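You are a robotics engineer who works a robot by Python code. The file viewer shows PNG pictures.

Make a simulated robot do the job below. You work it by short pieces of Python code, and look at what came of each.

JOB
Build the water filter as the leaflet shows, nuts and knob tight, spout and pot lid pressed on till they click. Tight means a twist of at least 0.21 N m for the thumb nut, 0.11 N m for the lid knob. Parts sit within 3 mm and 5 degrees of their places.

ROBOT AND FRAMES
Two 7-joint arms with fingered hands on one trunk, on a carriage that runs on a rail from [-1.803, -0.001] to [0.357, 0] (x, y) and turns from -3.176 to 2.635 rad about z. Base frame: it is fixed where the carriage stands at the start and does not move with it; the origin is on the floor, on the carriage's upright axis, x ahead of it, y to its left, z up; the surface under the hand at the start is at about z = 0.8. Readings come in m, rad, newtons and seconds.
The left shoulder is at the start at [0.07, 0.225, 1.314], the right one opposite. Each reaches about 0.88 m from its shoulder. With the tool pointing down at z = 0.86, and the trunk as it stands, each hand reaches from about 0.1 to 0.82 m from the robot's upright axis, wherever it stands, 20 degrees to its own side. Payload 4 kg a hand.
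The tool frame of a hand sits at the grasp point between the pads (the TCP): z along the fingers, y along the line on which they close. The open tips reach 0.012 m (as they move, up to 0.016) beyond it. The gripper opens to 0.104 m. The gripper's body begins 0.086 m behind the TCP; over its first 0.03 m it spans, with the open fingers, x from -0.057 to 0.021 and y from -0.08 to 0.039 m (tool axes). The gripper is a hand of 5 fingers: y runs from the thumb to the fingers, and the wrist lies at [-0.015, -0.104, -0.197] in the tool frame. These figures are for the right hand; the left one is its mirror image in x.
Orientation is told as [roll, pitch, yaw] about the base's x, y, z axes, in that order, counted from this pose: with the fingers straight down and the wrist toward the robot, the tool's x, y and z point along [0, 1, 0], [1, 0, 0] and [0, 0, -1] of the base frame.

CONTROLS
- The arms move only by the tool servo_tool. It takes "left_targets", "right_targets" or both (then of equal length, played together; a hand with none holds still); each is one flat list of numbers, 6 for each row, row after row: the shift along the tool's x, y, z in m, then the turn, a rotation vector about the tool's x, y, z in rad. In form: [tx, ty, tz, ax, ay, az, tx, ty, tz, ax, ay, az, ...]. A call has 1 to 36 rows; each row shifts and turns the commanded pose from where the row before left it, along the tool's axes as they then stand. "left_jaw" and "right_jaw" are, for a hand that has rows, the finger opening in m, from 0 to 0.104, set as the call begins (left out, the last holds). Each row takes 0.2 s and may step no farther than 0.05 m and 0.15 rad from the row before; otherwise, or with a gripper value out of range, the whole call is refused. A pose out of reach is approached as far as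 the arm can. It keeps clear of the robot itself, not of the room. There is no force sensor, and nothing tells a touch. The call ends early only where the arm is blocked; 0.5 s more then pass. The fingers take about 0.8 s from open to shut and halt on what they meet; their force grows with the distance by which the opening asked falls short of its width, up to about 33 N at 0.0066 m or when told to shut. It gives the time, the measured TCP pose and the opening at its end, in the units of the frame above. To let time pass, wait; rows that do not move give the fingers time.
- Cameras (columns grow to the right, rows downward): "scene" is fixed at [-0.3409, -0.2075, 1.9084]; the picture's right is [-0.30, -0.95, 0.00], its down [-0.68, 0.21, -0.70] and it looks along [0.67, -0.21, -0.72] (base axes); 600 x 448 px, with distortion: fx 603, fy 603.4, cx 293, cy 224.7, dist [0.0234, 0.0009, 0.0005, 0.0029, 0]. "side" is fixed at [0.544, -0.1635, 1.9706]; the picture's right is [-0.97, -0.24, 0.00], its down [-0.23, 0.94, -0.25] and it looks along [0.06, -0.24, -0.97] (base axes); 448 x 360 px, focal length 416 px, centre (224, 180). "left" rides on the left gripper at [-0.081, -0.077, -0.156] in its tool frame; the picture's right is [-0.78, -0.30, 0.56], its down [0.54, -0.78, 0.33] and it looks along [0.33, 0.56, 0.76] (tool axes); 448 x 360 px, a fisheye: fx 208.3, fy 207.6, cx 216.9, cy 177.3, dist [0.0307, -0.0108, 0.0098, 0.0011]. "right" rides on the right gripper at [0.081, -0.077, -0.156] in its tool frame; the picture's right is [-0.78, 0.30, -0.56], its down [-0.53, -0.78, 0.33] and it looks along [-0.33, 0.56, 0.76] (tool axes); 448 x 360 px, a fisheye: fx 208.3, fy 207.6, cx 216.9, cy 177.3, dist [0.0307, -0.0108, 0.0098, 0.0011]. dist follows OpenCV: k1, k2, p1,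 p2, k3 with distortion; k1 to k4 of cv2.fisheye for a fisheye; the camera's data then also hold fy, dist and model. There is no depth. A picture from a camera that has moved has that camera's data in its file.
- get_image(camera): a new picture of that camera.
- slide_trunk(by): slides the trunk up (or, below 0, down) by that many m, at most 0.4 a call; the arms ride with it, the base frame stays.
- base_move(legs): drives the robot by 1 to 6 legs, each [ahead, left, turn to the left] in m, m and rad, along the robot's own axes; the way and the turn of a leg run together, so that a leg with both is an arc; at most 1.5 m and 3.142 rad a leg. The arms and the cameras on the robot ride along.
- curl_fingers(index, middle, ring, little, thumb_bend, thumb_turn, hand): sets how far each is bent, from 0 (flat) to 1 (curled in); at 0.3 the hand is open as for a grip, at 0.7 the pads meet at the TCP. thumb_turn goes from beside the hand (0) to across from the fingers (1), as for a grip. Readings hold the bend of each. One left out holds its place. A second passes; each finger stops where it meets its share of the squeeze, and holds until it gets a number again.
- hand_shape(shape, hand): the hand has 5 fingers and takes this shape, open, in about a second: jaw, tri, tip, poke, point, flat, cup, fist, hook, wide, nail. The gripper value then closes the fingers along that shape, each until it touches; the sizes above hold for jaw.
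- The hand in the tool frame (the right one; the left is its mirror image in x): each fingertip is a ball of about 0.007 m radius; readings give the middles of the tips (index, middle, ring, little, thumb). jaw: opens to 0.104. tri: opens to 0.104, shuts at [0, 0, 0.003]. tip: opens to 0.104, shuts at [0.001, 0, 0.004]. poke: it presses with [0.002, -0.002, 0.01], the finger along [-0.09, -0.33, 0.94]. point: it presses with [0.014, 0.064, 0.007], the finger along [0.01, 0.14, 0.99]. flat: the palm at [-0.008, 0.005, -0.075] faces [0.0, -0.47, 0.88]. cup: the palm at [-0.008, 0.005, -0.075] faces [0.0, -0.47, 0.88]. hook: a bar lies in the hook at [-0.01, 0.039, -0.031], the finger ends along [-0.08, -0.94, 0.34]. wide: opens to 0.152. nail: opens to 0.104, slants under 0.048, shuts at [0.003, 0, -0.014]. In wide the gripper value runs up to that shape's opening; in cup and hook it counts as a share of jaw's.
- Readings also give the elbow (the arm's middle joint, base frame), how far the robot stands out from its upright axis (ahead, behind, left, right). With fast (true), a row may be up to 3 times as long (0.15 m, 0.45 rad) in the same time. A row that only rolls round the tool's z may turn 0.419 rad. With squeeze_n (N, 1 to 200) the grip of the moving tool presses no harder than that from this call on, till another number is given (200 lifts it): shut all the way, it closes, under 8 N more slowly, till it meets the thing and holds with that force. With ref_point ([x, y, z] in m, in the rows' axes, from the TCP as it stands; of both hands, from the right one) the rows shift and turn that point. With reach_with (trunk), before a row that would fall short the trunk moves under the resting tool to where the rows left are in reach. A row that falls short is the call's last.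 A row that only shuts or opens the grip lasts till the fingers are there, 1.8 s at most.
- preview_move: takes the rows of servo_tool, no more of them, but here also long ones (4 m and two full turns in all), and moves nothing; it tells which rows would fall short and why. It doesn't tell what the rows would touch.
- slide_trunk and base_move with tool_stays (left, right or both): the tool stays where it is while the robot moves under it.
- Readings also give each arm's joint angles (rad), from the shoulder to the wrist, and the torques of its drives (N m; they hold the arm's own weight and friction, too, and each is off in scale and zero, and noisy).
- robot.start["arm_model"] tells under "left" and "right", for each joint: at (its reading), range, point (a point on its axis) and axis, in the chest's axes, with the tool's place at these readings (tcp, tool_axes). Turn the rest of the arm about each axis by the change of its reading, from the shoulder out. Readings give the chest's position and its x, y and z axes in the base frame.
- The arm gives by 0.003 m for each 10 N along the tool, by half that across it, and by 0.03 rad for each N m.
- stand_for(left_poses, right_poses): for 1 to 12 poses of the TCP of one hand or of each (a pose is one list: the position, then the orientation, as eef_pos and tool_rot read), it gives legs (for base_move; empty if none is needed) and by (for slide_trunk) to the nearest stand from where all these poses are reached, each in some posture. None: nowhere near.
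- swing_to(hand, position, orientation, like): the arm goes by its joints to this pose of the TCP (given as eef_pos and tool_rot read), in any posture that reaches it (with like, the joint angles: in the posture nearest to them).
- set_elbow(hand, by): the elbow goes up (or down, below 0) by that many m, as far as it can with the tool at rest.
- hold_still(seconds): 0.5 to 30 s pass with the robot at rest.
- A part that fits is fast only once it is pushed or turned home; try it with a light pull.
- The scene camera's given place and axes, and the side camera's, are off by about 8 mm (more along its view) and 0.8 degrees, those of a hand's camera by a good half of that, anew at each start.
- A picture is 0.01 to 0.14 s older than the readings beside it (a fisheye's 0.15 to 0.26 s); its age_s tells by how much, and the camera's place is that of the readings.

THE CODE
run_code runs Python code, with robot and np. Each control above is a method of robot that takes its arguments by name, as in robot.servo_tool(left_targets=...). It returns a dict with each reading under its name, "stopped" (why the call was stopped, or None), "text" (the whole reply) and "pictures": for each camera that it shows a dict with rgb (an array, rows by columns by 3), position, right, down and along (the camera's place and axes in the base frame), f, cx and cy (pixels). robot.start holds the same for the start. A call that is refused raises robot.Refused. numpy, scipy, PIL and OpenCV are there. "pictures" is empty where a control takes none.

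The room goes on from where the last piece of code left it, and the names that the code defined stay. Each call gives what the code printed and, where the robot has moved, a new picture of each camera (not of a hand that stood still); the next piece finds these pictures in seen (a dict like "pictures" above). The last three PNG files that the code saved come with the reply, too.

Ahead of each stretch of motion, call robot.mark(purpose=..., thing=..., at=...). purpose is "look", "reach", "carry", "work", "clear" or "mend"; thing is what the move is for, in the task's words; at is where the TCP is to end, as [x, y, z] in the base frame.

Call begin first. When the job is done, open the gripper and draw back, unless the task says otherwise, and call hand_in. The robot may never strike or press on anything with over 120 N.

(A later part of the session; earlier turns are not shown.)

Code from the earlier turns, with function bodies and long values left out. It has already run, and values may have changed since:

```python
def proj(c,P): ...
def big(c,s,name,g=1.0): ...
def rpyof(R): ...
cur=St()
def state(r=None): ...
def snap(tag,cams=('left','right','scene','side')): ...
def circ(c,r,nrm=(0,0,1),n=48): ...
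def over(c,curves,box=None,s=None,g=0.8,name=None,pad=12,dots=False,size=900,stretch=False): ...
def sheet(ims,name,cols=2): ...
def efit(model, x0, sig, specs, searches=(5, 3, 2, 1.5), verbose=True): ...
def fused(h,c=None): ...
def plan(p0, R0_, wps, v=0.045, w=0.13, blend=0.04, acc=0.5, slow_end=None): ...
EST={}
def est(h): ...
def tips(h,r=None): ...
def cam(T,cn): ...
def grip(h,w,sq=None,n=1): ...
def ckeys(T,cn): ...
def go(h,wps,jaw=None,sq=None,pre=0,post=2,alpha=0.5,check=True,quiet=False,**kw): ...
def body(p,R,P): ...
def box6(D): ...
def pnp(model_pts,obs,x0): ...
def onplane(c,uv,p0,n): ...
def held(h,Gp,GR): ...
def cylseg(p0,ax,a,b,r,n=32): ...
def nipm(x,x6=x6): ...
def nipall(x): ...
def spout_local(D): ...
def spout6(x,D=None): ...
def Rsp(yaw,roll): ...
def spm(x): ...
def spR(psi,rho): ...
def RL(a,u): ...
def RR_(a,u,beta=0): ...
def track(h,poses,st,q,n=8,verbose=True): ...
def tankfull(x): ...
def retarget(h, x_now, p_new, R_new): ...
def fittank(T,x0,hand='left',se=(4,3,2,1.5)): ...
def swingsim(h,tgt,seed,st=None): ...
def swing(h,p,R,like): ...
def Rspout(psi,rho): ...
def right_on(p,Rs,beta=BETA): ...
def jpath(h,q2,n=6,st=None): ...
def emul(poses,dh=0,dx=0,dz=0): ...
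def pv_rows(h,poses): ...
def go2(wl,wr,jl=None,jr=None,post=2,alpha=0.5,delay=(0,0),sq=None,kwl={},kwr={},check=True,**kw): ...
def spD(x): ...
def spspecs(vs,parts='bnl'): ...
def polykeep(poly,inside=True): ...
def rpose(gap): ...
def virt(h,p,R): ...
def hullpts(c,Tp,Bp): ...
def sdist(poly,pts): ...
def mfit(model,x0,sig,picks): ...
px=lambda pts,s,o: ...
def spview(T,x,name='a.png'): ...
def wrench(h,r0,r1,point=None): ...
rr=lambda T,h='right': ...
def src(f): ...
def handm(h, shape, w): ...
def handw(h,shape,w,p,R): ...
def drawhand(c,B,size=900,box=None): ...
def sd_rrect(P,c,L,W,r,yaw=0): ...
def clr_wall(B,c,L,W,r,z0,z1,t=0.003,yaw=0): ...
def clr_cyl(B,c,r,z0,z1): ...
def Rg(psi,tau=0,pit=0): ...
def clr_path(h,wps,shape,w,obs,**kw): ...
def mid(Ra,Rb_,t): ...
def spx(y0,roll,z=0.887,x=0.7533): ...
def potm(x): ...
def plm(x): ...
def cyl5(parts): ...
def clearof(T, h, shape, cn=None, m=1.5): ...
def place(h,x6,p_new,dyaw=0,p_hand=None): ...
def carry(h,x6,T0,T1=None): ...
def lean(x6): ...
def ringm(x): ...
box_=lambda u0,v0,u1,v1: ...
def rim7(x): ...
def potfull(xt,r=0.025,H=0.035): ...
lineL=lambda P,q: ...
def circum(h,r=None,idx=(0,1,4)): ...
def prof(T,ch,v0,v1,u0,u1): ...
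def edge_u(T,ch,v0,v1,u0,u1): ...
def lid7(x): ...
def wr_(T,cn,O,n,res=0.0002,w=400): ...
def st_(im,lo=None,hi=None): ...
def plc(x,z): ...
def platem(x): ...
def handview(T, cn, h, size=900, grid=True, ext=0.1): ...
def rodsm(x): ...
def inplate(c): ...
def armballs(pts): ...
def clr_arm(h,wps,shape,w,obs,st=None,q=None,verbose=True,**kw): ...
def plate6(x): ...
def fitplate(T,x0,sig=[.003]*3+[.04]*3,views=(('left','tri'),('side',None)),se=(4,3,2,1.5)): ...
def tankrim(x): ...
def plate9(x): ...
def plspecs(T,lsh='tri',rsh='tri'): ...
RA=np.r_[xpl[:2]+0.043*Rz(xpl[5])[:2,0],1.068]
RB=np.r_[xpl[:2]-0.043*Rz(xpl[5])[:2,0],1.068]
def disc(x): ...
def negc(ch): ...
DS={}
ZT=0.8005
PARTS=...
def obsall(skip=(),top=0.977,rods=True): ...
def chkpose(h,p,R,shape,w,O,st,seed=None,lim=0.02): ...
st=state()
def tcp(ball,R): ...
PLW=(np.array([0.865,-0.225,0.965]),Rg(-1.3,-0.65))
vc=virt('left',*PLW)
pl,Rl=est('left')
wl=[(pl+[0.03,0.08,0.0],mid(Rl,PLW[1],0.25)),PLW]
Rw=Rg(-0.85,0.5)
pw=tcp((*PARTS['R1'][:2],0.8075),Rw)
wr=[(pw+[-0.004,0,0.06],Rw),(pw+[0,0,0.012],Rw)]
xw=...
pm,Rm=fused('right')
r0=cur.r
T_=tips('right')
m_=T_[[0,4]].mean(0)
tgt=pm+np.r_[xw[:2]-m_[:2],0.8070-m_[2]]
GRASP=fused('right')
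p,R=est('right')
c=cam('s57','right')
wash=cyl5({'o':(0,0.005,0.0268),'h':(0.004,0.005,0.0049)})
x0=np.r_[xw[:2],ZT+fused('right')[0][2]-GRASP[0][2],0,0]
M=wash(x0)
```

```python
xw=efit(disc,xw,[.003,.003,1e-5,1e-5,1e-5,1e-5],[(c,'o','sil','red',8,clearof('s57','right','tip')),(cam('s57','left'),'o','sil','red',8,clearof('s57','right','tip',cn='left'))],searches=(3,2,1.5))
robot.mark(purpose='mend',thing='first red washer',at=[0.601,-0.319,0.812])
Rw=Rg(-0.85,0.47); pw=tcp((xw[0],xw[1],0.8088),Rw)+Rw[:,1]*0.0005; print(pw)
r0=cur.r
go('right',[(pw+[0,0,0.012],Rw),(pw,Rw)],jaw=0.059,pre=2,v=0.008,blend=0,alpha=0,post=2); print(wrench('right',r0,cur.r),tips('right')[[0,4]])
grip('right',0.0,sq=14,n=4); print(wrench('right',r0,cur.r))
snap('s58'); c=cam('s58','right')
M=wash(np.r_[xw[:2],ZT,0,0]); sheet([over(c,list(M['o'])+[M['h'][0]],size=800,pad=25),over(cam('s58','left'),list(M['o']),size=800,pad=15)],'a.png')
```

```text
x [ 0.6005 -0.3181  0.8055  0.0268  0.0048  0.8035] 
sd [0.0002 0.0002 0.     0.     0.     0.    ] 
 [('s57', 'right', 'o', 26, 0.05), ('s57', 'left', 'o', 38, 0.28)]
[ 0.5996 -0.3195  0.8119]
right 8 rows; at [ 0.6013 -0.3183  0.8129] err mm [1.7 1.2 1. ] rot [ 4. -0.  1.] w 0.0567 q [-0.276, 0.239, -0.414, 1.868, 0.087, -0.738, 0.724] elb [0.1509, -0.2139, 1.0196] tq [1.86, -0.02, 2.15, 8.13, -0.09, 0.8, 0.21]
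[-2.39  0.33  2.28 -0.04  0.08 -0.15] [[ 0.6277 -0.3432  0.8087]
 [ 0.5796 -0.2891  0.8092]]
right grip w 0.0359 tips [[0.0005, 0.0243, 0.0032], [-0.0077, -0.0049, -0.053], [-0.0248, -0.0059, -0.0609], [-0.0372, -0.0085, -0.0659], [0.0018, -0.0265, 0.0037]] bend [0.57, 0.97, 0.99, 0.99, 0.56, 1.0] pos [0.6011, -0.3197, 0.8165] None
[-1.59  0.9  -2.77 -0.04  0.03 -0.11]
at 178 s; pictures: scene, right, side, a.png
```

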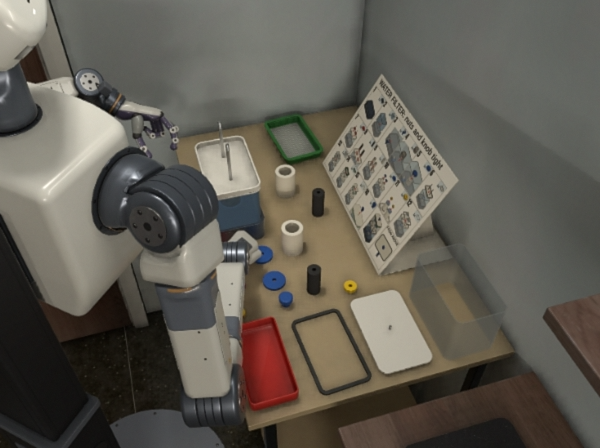

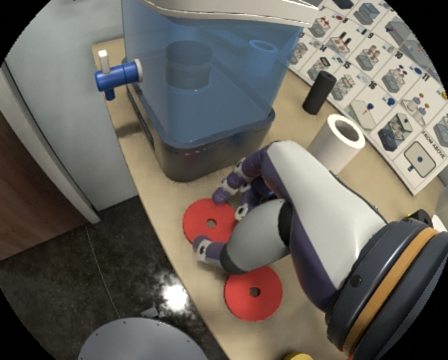

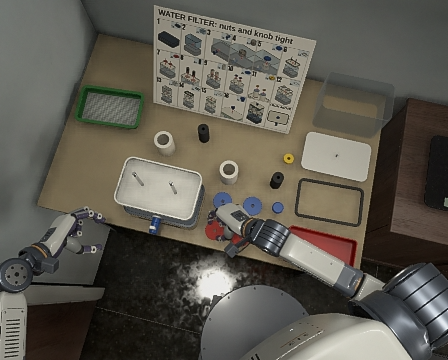

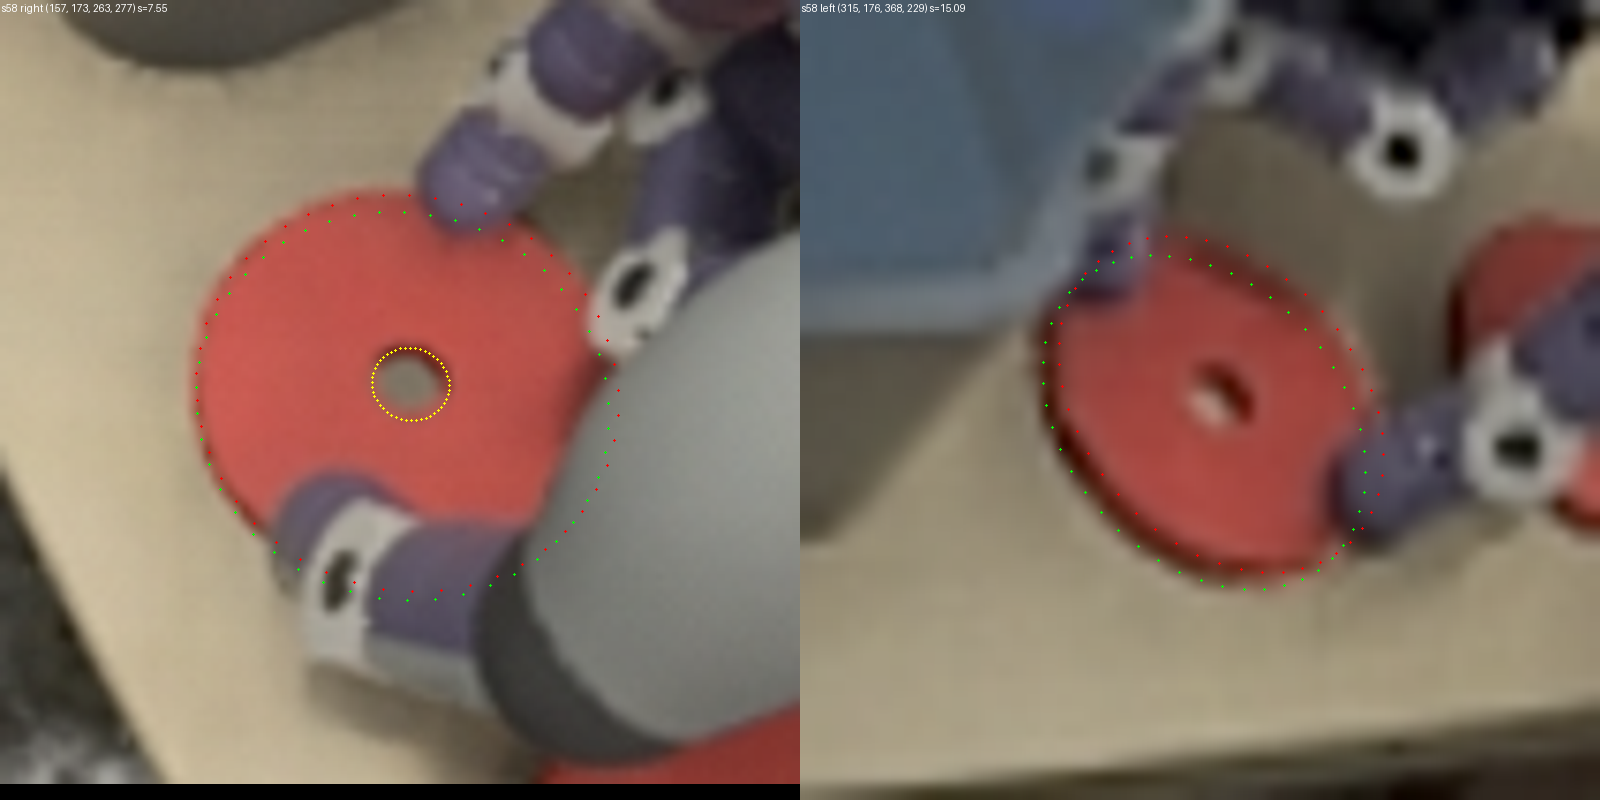

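```python
for psi in (-1.0,-1.2,-1.4):
    R_=Rg(psi,0.0); print(psi,*chkpose('right',(0.6005,-0.318,0.80),R_,'tip',0.064,obsall(skip=('R1','table')),st,lim=0.03),chkpose('right',(0.6005,-0.318,0.84),R_,'tip',0.104,obsall(skip=('R1','table')),st,lim=0.03)[3])
```

```text
-1.0 ik 0.000 [-0.21 -0.   -0.54  1.78 -0.58 -1.15  0.87] [ 0.22 -0.17  1.01] {'stand': (0.008, 3), 'asm': (0.014, 2), 'floor': (0.014, 2), 'R2': (0.028, 61), 'B1': (0.023, 6)} {'stand': (0.004, 5), 'asm': (0.004, 3), 'floor': (0.004, 3)}
-1.2 ik 0.000 [-0.22 -0.11 -0.5   1.74 -0.73 -1.21  1.01] [ 0.24 -0.14  1.01] {'stand': (0.017, 3), 'asm': (0.021, 2), 'floor': (0.021, 2), 'B1': (0.015, 6)} {'stand': (0.015, 5), 'asm': (0.015, 3), 'floor': (0.015, 3), 'B1': (0.024, 8)}
-1.4 ik 0.000 [-0.22 -0.2  -0.46  1.68 -0.86 -1.28  1.16] [ 0.26 -0.12  1.02] {'stand': (0.025, 0), 'asm': (0.026, 54), 'floor': (0.026, 54), 'R2': (0.029, 30), 'B1': (0.009, 6)} {'stand': (0.027, 5), 'asm': (0.026, 54), 'floor': (0.026, 54), 'B1': (0.022, 8)}
at 178 s; pictures: none, as the robot has not moved
```

```python
Rw=Rg(-1.15,0.0); p,R=est('right')
go('right',[(p+[0,0,0.014],R),(np.r_[xw[:2],0.84],Rw)],jaw=0.04,v=0.03,blend=0.01,post=1)
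cur.r=robot.hand_shape(shape='nail',hand='right'); print(cur.r['right_fingertips'],cur.r['right_gripper_width'])
go('right',[(np.r_[xw[:2],0.822],Rw)],jaw=0.062,v=0.01,post=3); print(cur.r['right_fingertips'],cur.r['right_bend'])
snap('s59'); c=cam('s59','right')
sheet([over(c,list(M['o'])+[t[None] for t in tips('right')[[0,4]]],size=800,pad=25),handview('s59','left','right',size=800),handview('s59','right','right',size=800)],'a.png')
```

```text
right 7 rows; at [ 0.6008 -0.3177  0.8416] err mm [0.4 0.3 1.6] rot [2. 3. 2.] w 0.041 q [-0.098, 0.099, -0.698, 1.876, -0.559, -1.44, 1.093] elb [0.2261, -0.2161, 1.0048] tq [4.25, -4.02, 1.62, 7.32, -0.53, 0.47, 0.15]
[[-0.0002, 0.0586, 0.0017], [-0.0091, -0.0042, -0.0476], [-0.0248, -0.0073, -0.0556], [-0.0366, -0.0089, -0.0622], [-0.0007, -0.059, 0.0022]] 0.0924
right 6 rows; at [ 0.6004 -0.319   0.8217] err mm [-0.  -0.9 -0.3] rot [3. 3. 4.] w 0.0621 q [-0.045, 0.162, -0.775, 1.824, -0.511, -1.435, 1.199] elb [0.2244, -0.2433, 1.0081] tq [3.85, -2.69, 2.26, 7.36, -0.64, 0.33, 0.2]
[[-0.0003, 0.0382, -0.0031], [-0.0091, -0.0042, -0.0476], [-0.0248, -0.0073, -0.0556], [-0.036, -0.0096, -0.0622], [0.0017, -0.0389, -0.0045]] [0.49, 0.93, 0.95, 0.96, 0.39, 1.0]
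at 183 s; pictures: scene, right, side, a.png
```

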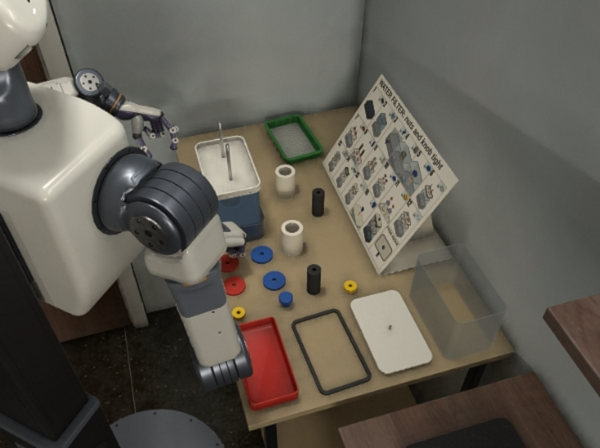

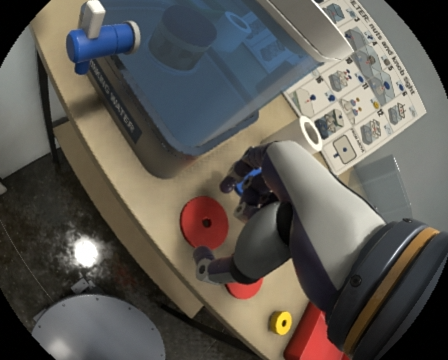

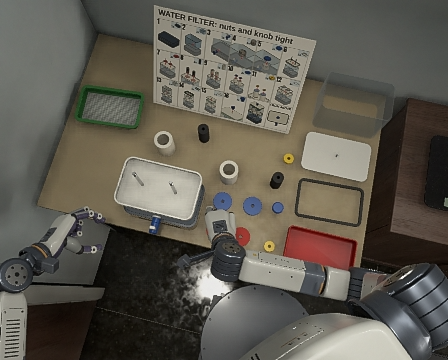

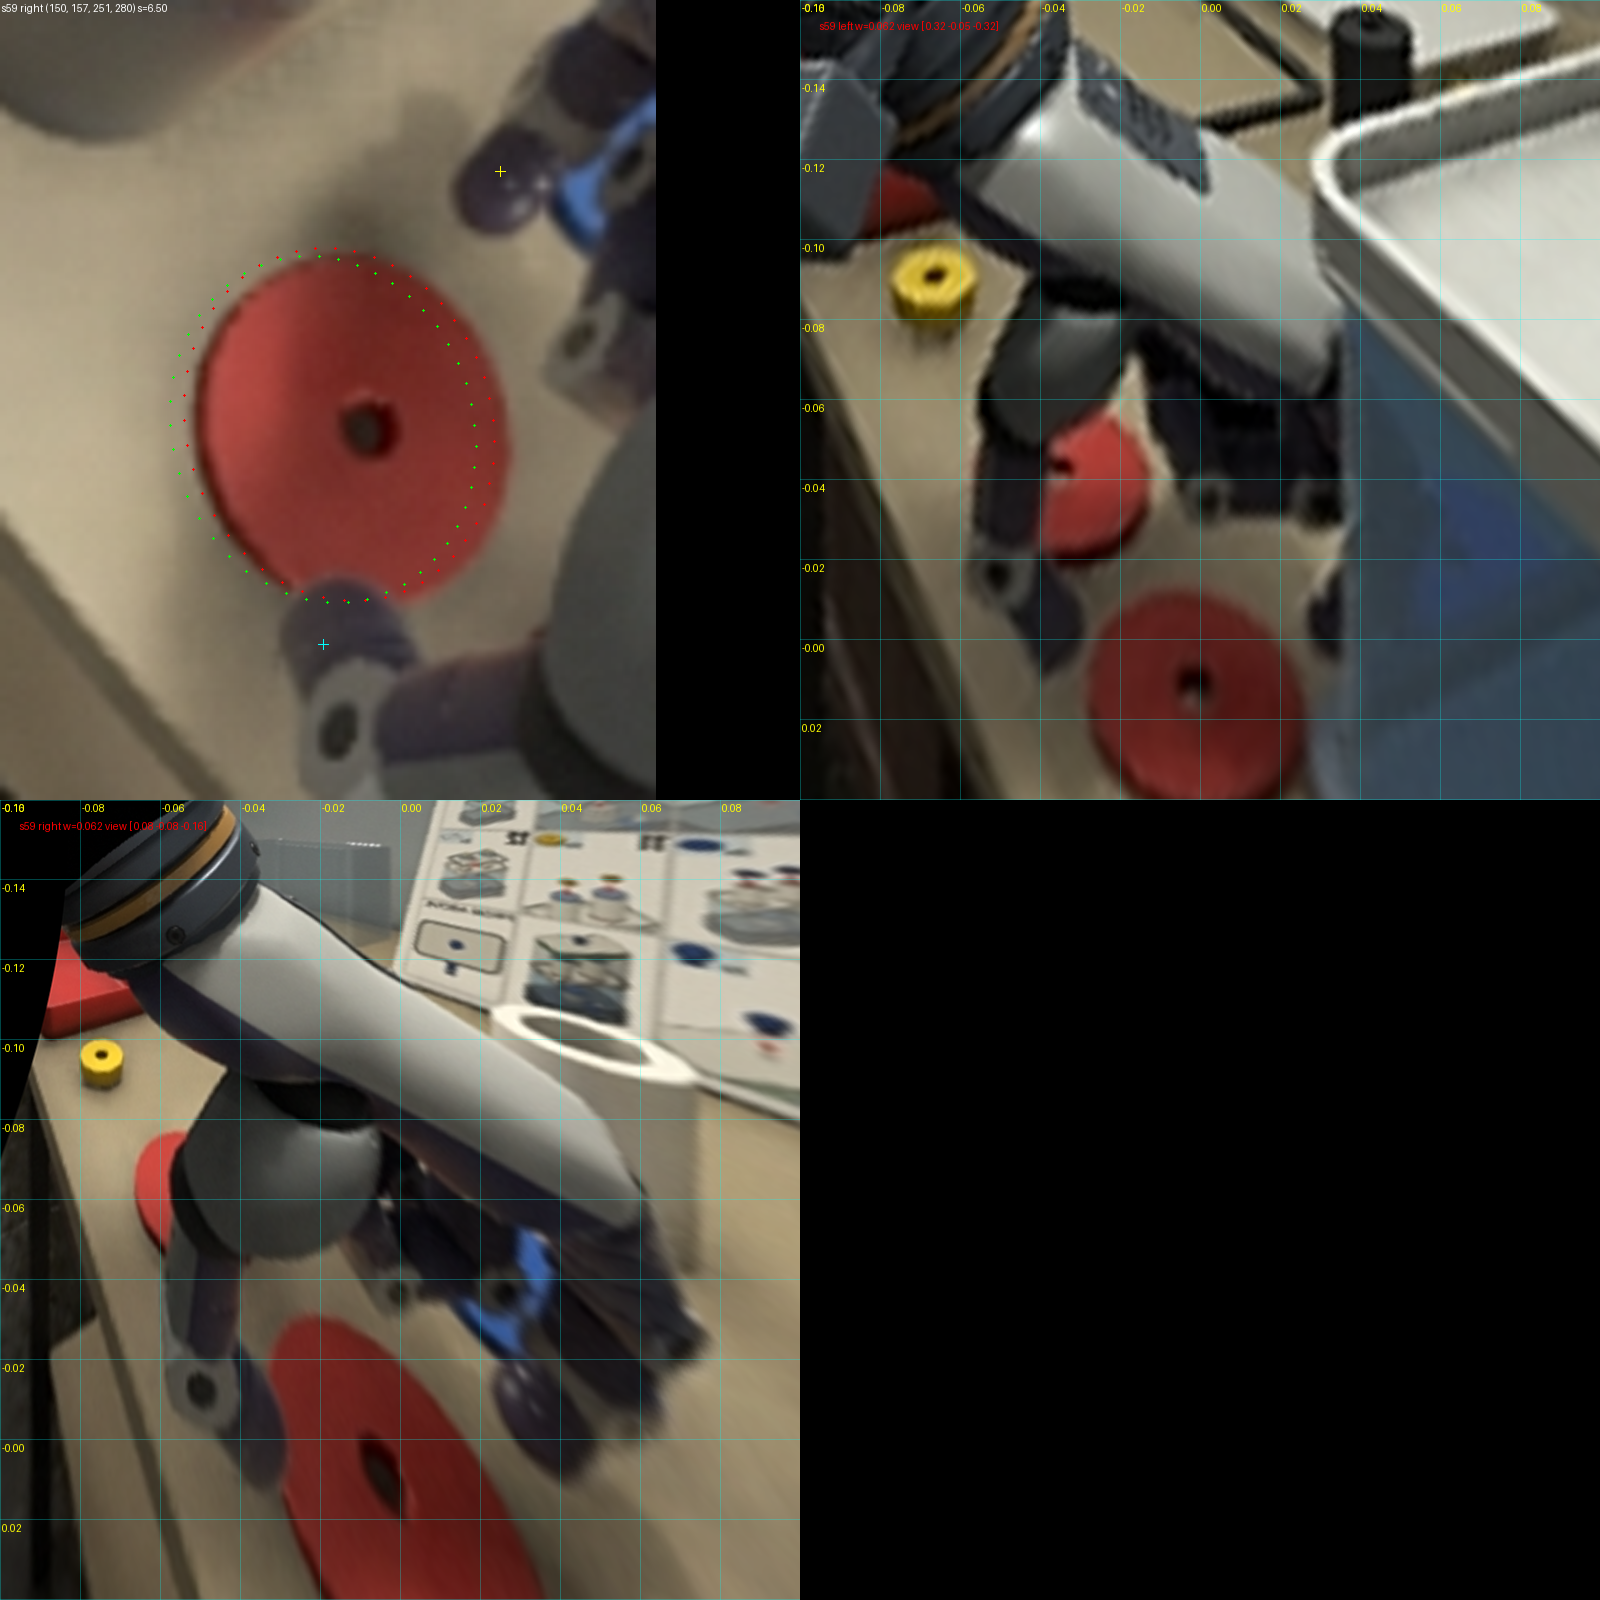

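```python
xw=efit(disc,np.r_[xw[:2],0.806,0.0268,0.0048,0.8035],[.003,.003,1e-3,1e-5,1e-5,1e-5],[(c,'o','sil','red',8,clearof('s59','right','tip')),(c,'h','top',negc('red'),8),(cam('s59','left'),'o','sil','red',8),(cam('s59','left'),'h','top',negc('red'),8)],searches=(4,3,2,1.5))
pm,Rm=fused('right'); EST['right']=(pm,Rm); r0=cur.r
ft=np.array(cur.r['right_fingertips']); off=Rw@((ft[0]+ft[4])/2); print(off)
go('right',[(np.r_[xw[:2]-off[:2],0.815],Rw),(np.r_[xw[:2]-off[:2],0.8025],Rw)],jaw=0.053,v=0.007,blend=0,alpha=0,post=2)
print(wrench('right',r0,cur.r),cur.r['right_fingertips'],tips('right')[[0,4]])
snap('s60'); c=cam('s60','right'); M=wash(np.r_[xw[:2],0.8012,0,0])
sheet([over(c,list(M['o'])+[t[None] for t in tips('right')[[0,4]]],size=800,pad=25),over(cam('s60','left'),list(M['o']),size=800,pad=15,g=0.6)],'a.png')
```

```text
x [ 0.5976 -0.3204  0.8051  0.0268  0.0048  0.8035] 
sd [0.0001 0.0002 0.0003 0.     0.     0.    ] 
 [('s59', 'right', 'o', 39, 0.05), ('s59', 'right', 'h', 48, 0.32), ('s59', 'left', 'o', 48, 0.05), ('s59', 'left', 'h', 48, 0.14)]
[0.0005 0.0006 0.0038]
right 6 rows; at [ 0.5978 -0.3204  0.8033] err mm [0.8 0.6 0.8] rot [ 0. -5. -5.] w 0.0533 q [-0.014, 0.211, -0.831, 1.773, -0.487, -1.407, 1.297] elb [0.2203, -0.258, 1.0082] tq [4.74, -2.53, 1.98, 7.15, -0.66, 0.28, 0.19]
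[ 0.47 -0.04 -0.25 -0.04  0.1  -0.05] [[0.0007, 0.034, -0.0102], [-0.0091, -0.0042, -0.0476], [-0.0248, -0.0077, -0.055], [-0.0358, -0.0082, -0.0619], [-0.0002, -0.0345, -0.0112]] [[ 0.6119 -0.3509  0.8135]
 [ 0.5834 -0.2886  0.8143]]
at 185 s; pictures: scene, right, side, a.png
```

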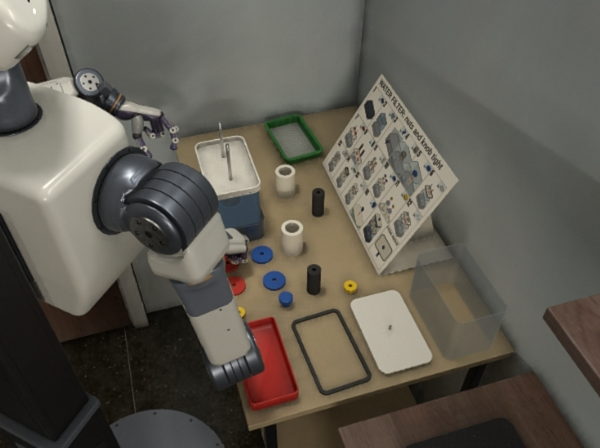

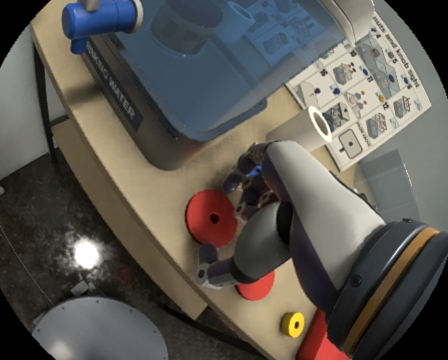

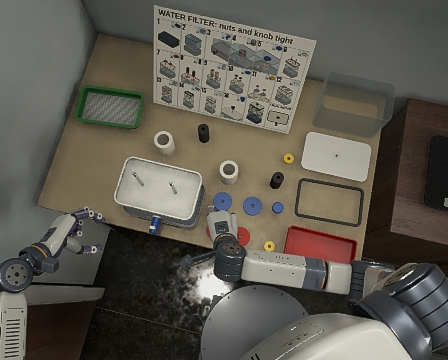

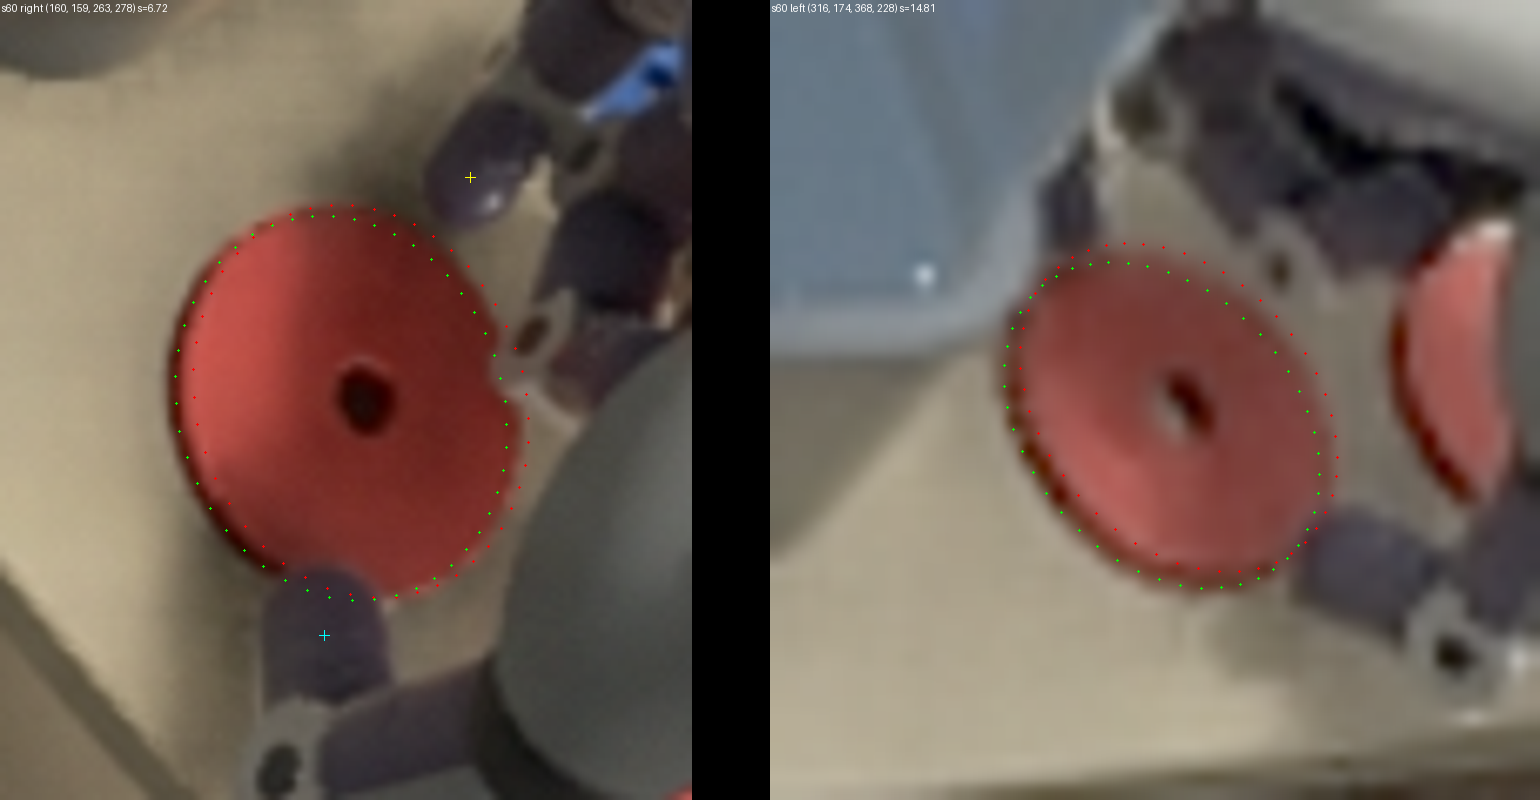

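```python
p,R=est('right')
go('right',[(np.r_[p[:2],0.7965],R)],v=0.004,alpha=0,post=2)
print(wrench('right',r0,cur.r),cur.r['right_fingertips'][0],cur.r['right_fingertips'][4],tips('right')[[0,4]])
grip('right',0.0,sq=6,n=4); print(wrench('right',r0,cur.r),cur.r['time_s'])
snap('s61'); c=cam('s61','right')
sheet([over(c,list(M['o'])+[t[None] for t in tips('right')[[0,4]]],size=800,pad=25),over(cam('s61','left'),list(M['o']),size=800,pad=15,g=0.6)],'a.png')
```

```text
right 5 rows; at [ 0.5974 -0.32    0.7981] err mm [0.3 1.  1.6] rot [-0. -6. -6.] w 0.0532 q [-0.016, 0.209, -0.831, 1.758, -0.492, -1.391, 1.304] elb [0.2203, -0.258, 1.0082] tq [3.81, -2.15, 2.05, 6.56, -0.49, 0.17, 0.16]
[ 0.02 -0.18 -1.83 -0.    0.07 -0.02] [0.0, 0.0336, -0.0104] [-0.0002, -0.0345, -0.0112] [[ 0.6114 -0.3504  0.8092]
 [ 0.5837 -0.2882  0.8098]]
right grip w 0.0491 tips [[0.0007, 0.031, -0.0127], [-0.0094, -0.004, -0.0541], [-0.0249, -0.0066, -0.0599], [-0.0354, -0.0075, -0.0656], [0.0004, -0.0316, -0.0141]] bend [0.6, 0.97, 0.99, 1.0, 0.39, 1.0] pos [0.5977, -0.3197, 0.7988] None
[ 0.21  0.41 -1.46 -0.01  0.14 -0.03] 187.6
at 188 s; pictures: scene, right, side, a.png
```

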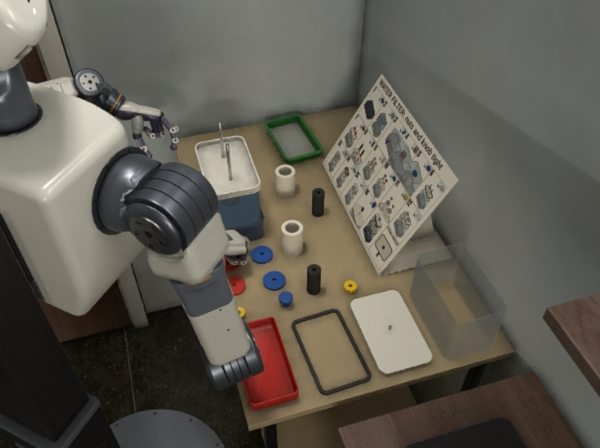

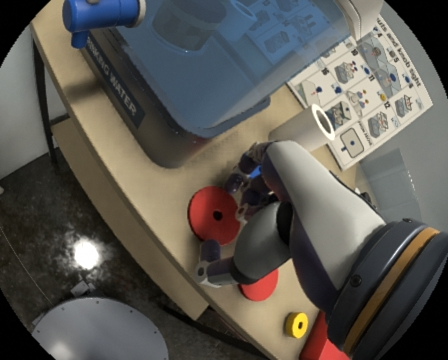

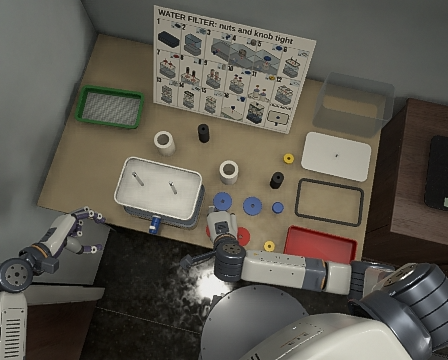

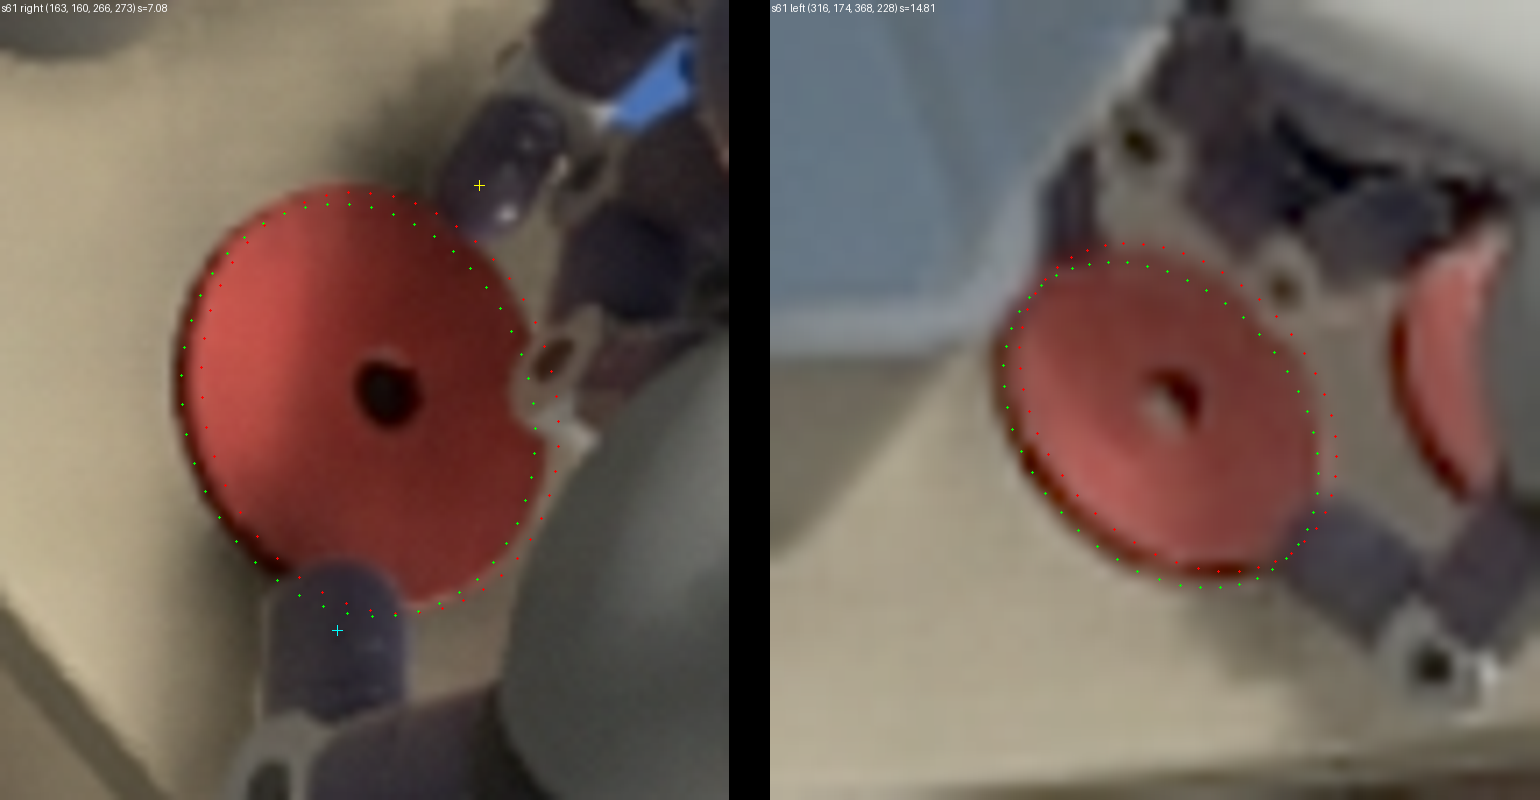

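```python
robot.mark(purpose='carry',thing='first red washer',at=[float(RA[0]),float(RA[1]),0.975])
GRASP=fused('right'); p,R=est('right'); go('right',[(p+[0,0,0.024],R)],v=0.008,acc=1,post=2); print(cur.r['right_fingertips'])
snap('s62'); c=cam('s62','right')
x0=np.r_[xw[:2],0.801+fused('right')[0][2]-GRASP[0][2],0,0]
M=wash(x0); sheet([over(c,list(M['o'])+[M['h'][0]],size=800,pad=25),over(cam('s62','left'),list(M['o']),size=800,pad=15)],'a.png')
```

```text
right 5 rows; at [ 0.5973 -0.3203  0.8211] err mm [0.2 0.7 0.6] rot [ 0. -5. -5.] w 0.0459 q [-0.017, 0.209, -0.822, 1.831, -0.483, -1.454, 1.262] elb [0.2203, -0.258, 1.0082] tq [4.95, -3.07, 2.1, 7.43, -0.71, 0.22, 0.19]
[[0.0013, 0.0307, -0.0142], [-0.0086, -0.0034, -0.0576], [-0.0255, -0.0057, -0.0654], [-0.0365, -0.0048, -0.0702], [0.0007, -0.0298, -0.0142]]
at 189 s; pictures: scene, right, side, a.png
```

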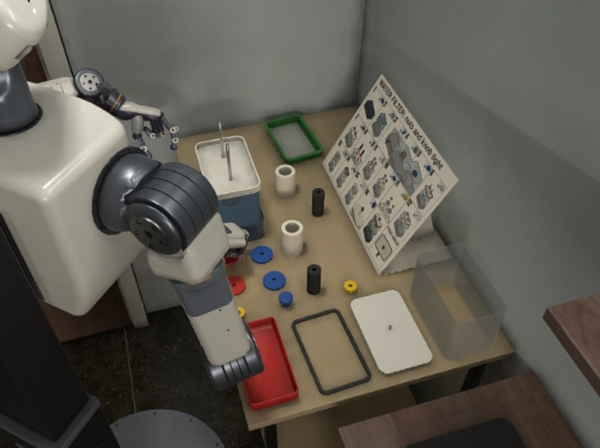

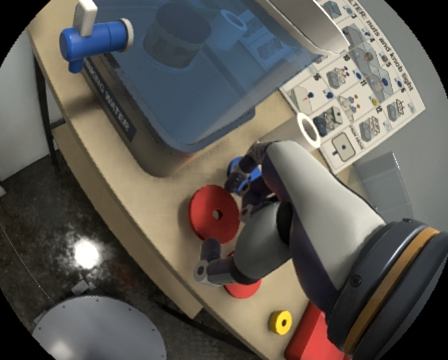

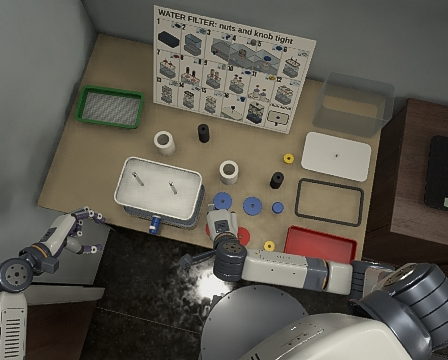

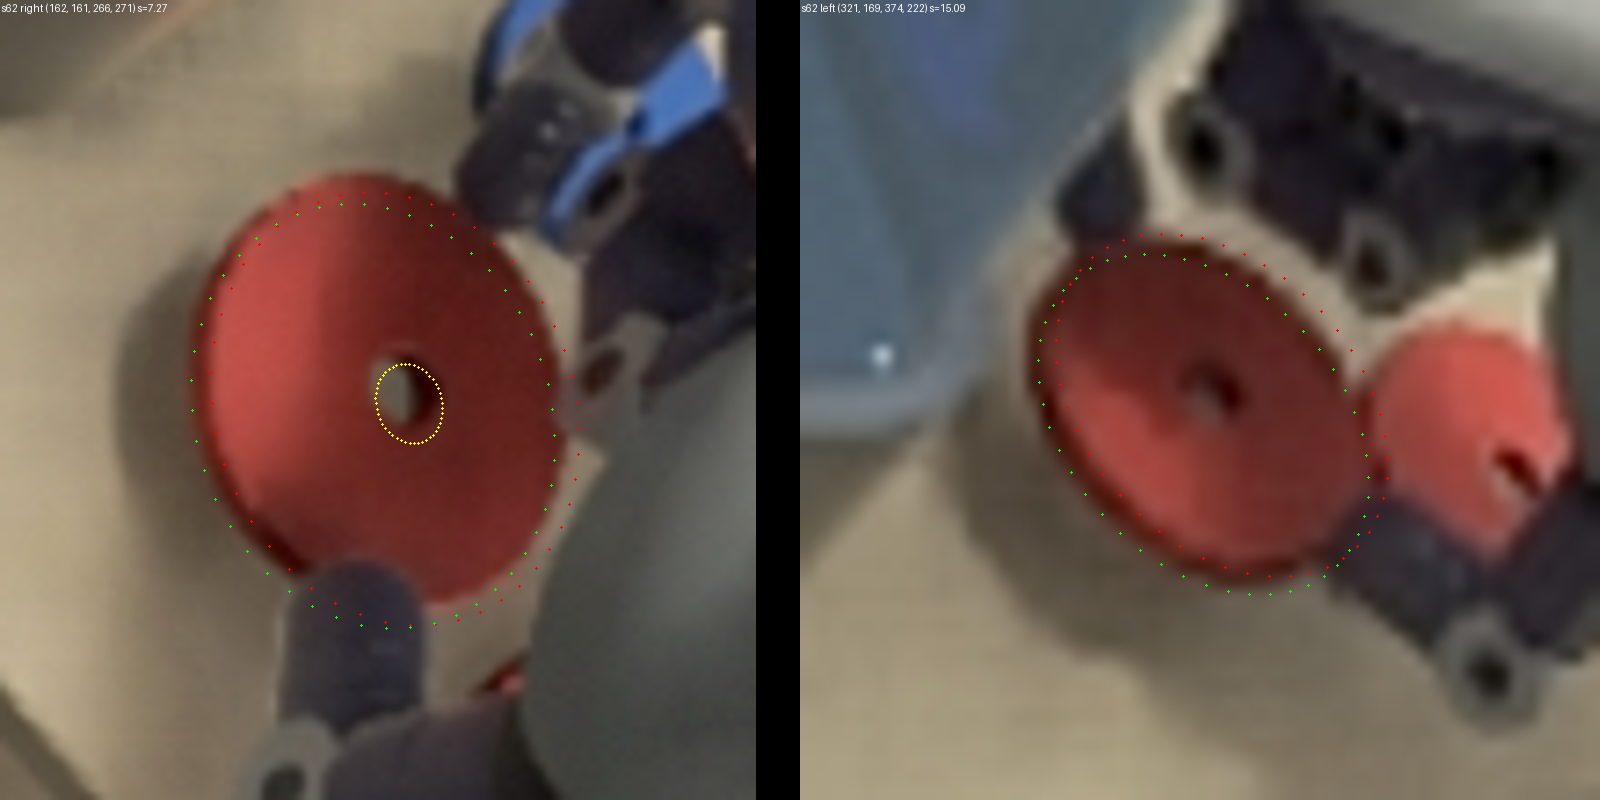

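```python
def discspecs(T,ch,shape='tip',cams=('right','left'),thr=6):
    sp=[]
    for cn in cams:
        c=cam(T,cn); kp=clearof(T,'right',shape,cn=cn,m=2); sp+=[(c,'o','sil',ch,thr,kp),(c,'h','top',negc(ch),thr,kp)]
    return sp
xd=efit(wash,x0,[.002,.002,.002,.1,.1],discspecs('s62','red'),searches=(3,2,1.5)); print(x0)
MW=wash(xd)
# rods
def rod2(x): return {'t':(circ((x[0],x[1],x[2]),0.004),circ((x[0],x[1],x[2]-0.016),0.004)),'s':(circ((x[0],x[1],x[2]-0.02),0.004),circ((x[0],x[1],0.9646),0.004))}
ims=[over(cam('s62',cn),list(MW['o'])+[MW['h'][0]],size=600,pad=10) for cn in ('right','left')]
for P in (RA,RB):
    for T,cn in (('s62','left'),('s55','right')): ims.append(over(cam(T,cn),[a[::3] for a in rod2(P)['t']],size=600,pad=10))
sheet(ims,'a.png',3)
```

```text
x [ 0.5994 -0.3215  0.8234  0.0582 -0.0618] 
sd [0.0003 0.0004 0.0006 0.0149 0.0188] 
 [('s62', 'right', 'o', 28, 0.27), ('s62', 'right', 'h', 48, 0.37), ('s62', 'left', 'o', 31, 0.47), ('s62', 'left', 'h', 37, 0.29)]
[ 0.5976 -0.3204  0.8239  0.      0.    ]
at 189 s; pictures: a.png
```

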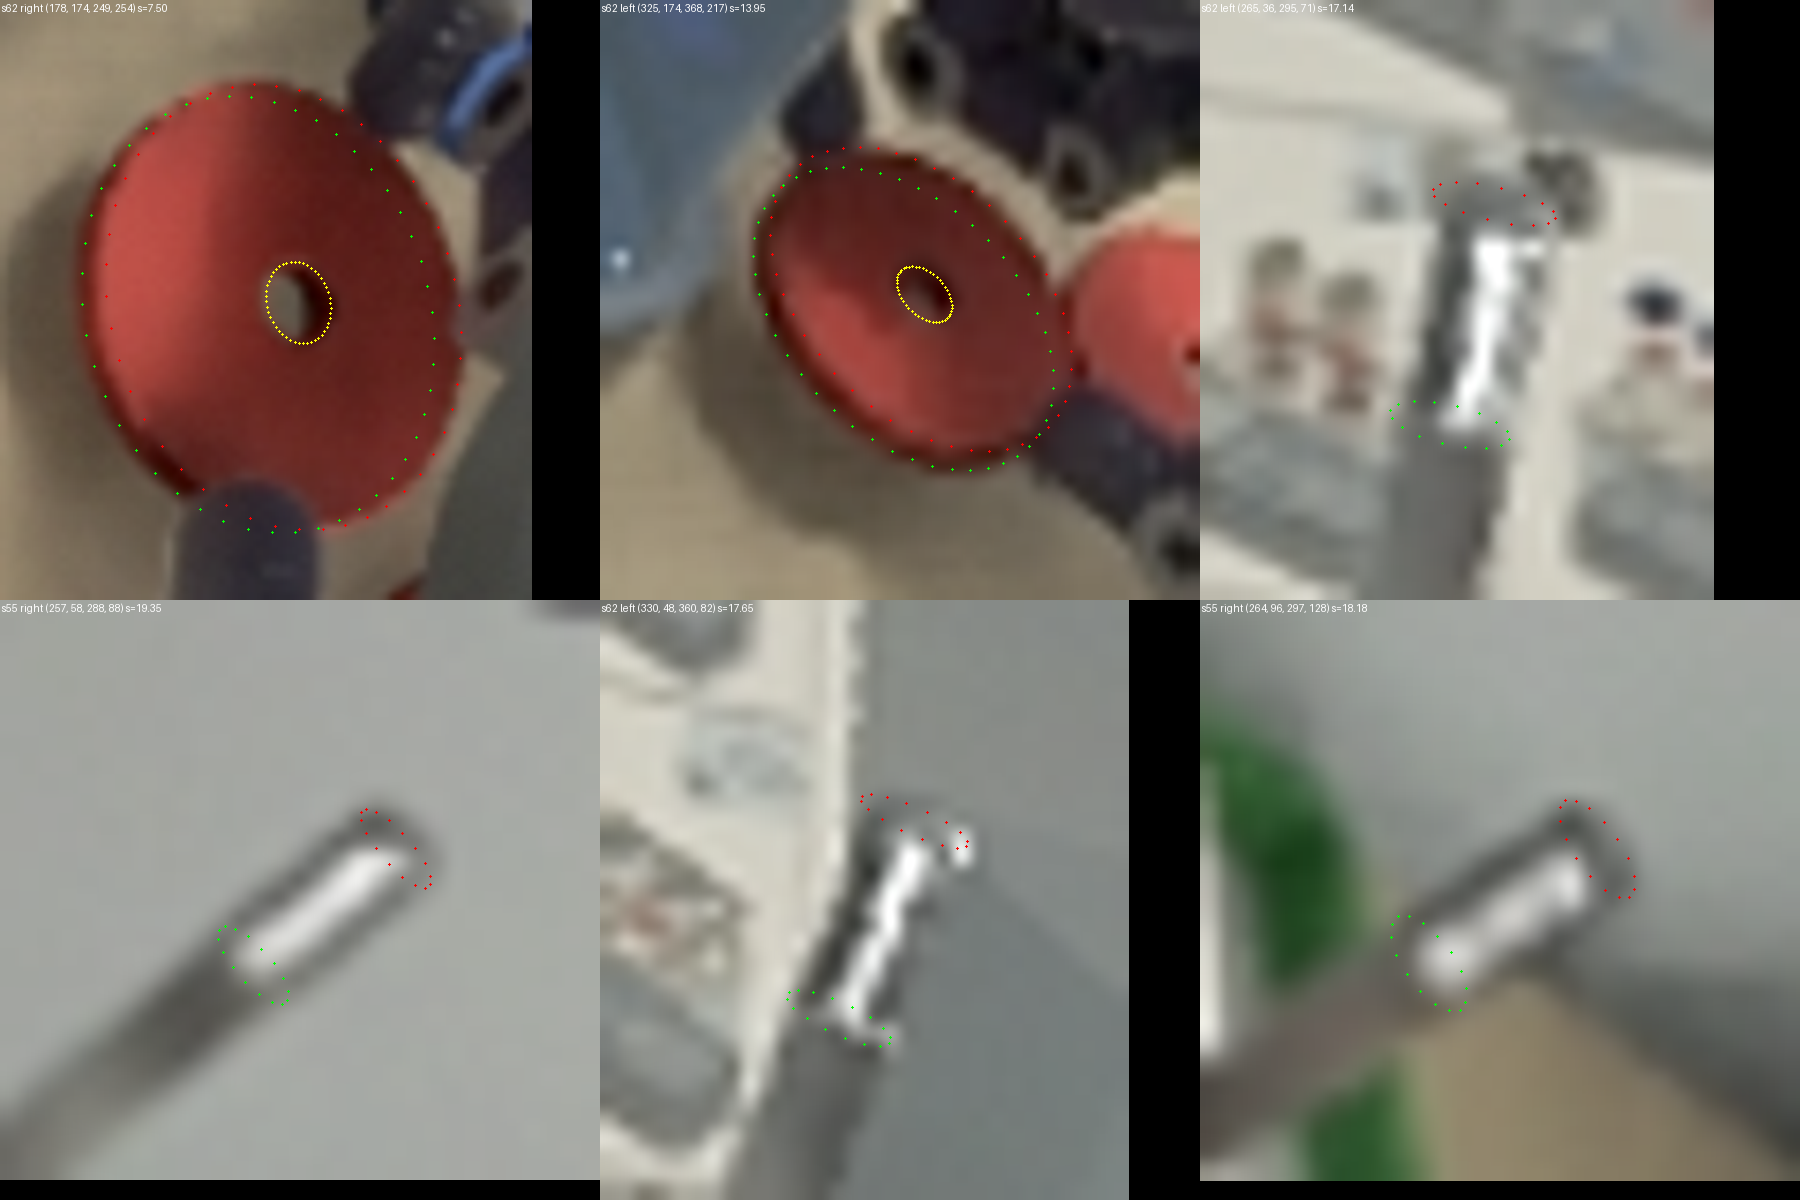

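```python
del PARTS['R1']
x6=np.r_[xd[:3],0.8*xd[3:5],0]
pp,Rp=place('right',x6,RA+[0,0,0.006],0.85); print(pp,rpyof(Rp))
p,R=est('right')
wr=[(np.array([0.595,-0.325,0.98]),mid(R,Rp,0.25)),(np.array([0.64,-0.345,1.10]),mid(R,Rp,0.6)),(pp+[-0.01,0,0.03],Rp),(pp,Rp)]
clr_arm('right',wr,'tip',0.05,obsall(),blend=0.03)
def partclr(h,wps,x6,r,H,O,**kw):
    p,R=est(h); ps=plan(p,R,wps,**{**kw,'v':0.01,'w':0.04}); loc=(np.vstack([circ(x6[:3]+[0,0,z],r)[::3] for z in (0,H/2,H)])-p)@R
    out={}
    for n,f in O.items():
        c=[f(np.c_[p_+loc@R_.T,np.zeros(len(loc))]).min() for p_,R_ in ps]; k=int(np.argmin(c))
        if c[k]<0.03: out[n]=(round(float(c[k]),3),np.round(ps[k][0],3))
    print('part',out)
partclr('right',wr,x6,0.027,0.005,obsall(),blend=0.03)
go('right',wr,blend=0.03,v=0.04,acc=0.35,slow_end=0.2,post=3); print(cur.r['right_fingertips'])
snap('s63'); x0=lean(carry('right',np.r_[xd,0],'s62','s63')); print(x0)
xd=efit(wash,x0,[.002,.002,.002,.1,.1],discspecs('s63','red'),searches=(4,3,2,1.5))
def thview(T,M,rod,name='a.png',parts=('o',)):
    cv=[a for k in parts for a in M[k]]+[M['h'][0]]+[a[::3] for a in rod2(rod)['t']]
    sheet([over(cam(T,cn),cv,size=900,pad=10,g=0.7) for cn in ('right','left')],name)
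thview('s63',wash(xd),RA)
```

```text
[ 0.7939 -0.3667  1.0718] [-0.0595 -0.0243 -0.304 ]
right ikerr 0.000 qend [ 0.97  0.26 -1.06  1.72  0.52 -1.46  0.67] q6 max 1.96 q4 max 2.30 elb [ 0.41 -0.45  1.16] {'stand': (0.019, 3, array([ 0.597, -0.321,  0.83 ])), 'table': (0.018, 8, array([ 0.597, -0.321,  0.83 ])), 'asm': (0.017, 3, array([ 0.595, -0.324,  0.947])), 'floor': (0.018, 3, array([ 0.596, -0.324,  0.928])), 'rodA': (0.018, 8, array([ 0.791, -0.367,  1.081])), 'rodB': (0.023, 8, array([ 0.69 , -0.353,  1.101])), 'R2': (0.035, 60, array([ 0.597, -0.321,  0.83 ])), 'B1': (0.028, 8, array([ 0.597, -0.321,  0.83 ]))}
part {'stand': (0.025, array([ 0.597, -0.321,  0.826])), 'table': (0.026, array([ 0.597, -0.321,  0.826])), 'asm': (0.028, array([ 0.599, -0.326,  0.984])), 'floor': (0.028, array([ 0.597, -0.321,  0.846])), 'rodA': (0.024, array([ 0.794, -0.367,  1.072])), 'R2': (0.03, array([ 0.597, -0.321,  0.826]))}
right 18 rows; at [ 0.794  -0.3656  1.0728] err mm [0.1 1.2 1. ] rot [-4.  0. -5.] w 0.0454 q [0.867, 0.197, -0.937, 1.73, 0.428, -1.518, 0.576] elb [0.4122, -0.4298, 1.138] tq [15.22, -2.13, 6.3, 5.09, -0.5, 0.68, 0.25]
[[0.0013, 0.0307, -0.0142], [-0.0086, -0.0034, -0.0576], [-0.0255, -0.0057, -0.0654], [-0.0365, -0.0048, -0.0702], [0.0007, -0.0298, -0.0142]]
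[ 0.7963 -0.3646  1.075   0.0134  0.0006]
x [ 0.7964 -0.3638  1.0752 -0.0197 -0.0015] 
sd [0.0001 0.0002 0.0001 0.0064 0.0095] 
 [('s63', 'right', 'o', 26, 0.31), ('s63', 'right', 'h', 45, 0.02), ('s63', 'left', 'o', 32, 0.12), ('s63', 'left', 'h', 25, 0.16)]
at 193 s; pictures: scene, right, side, a.png
```

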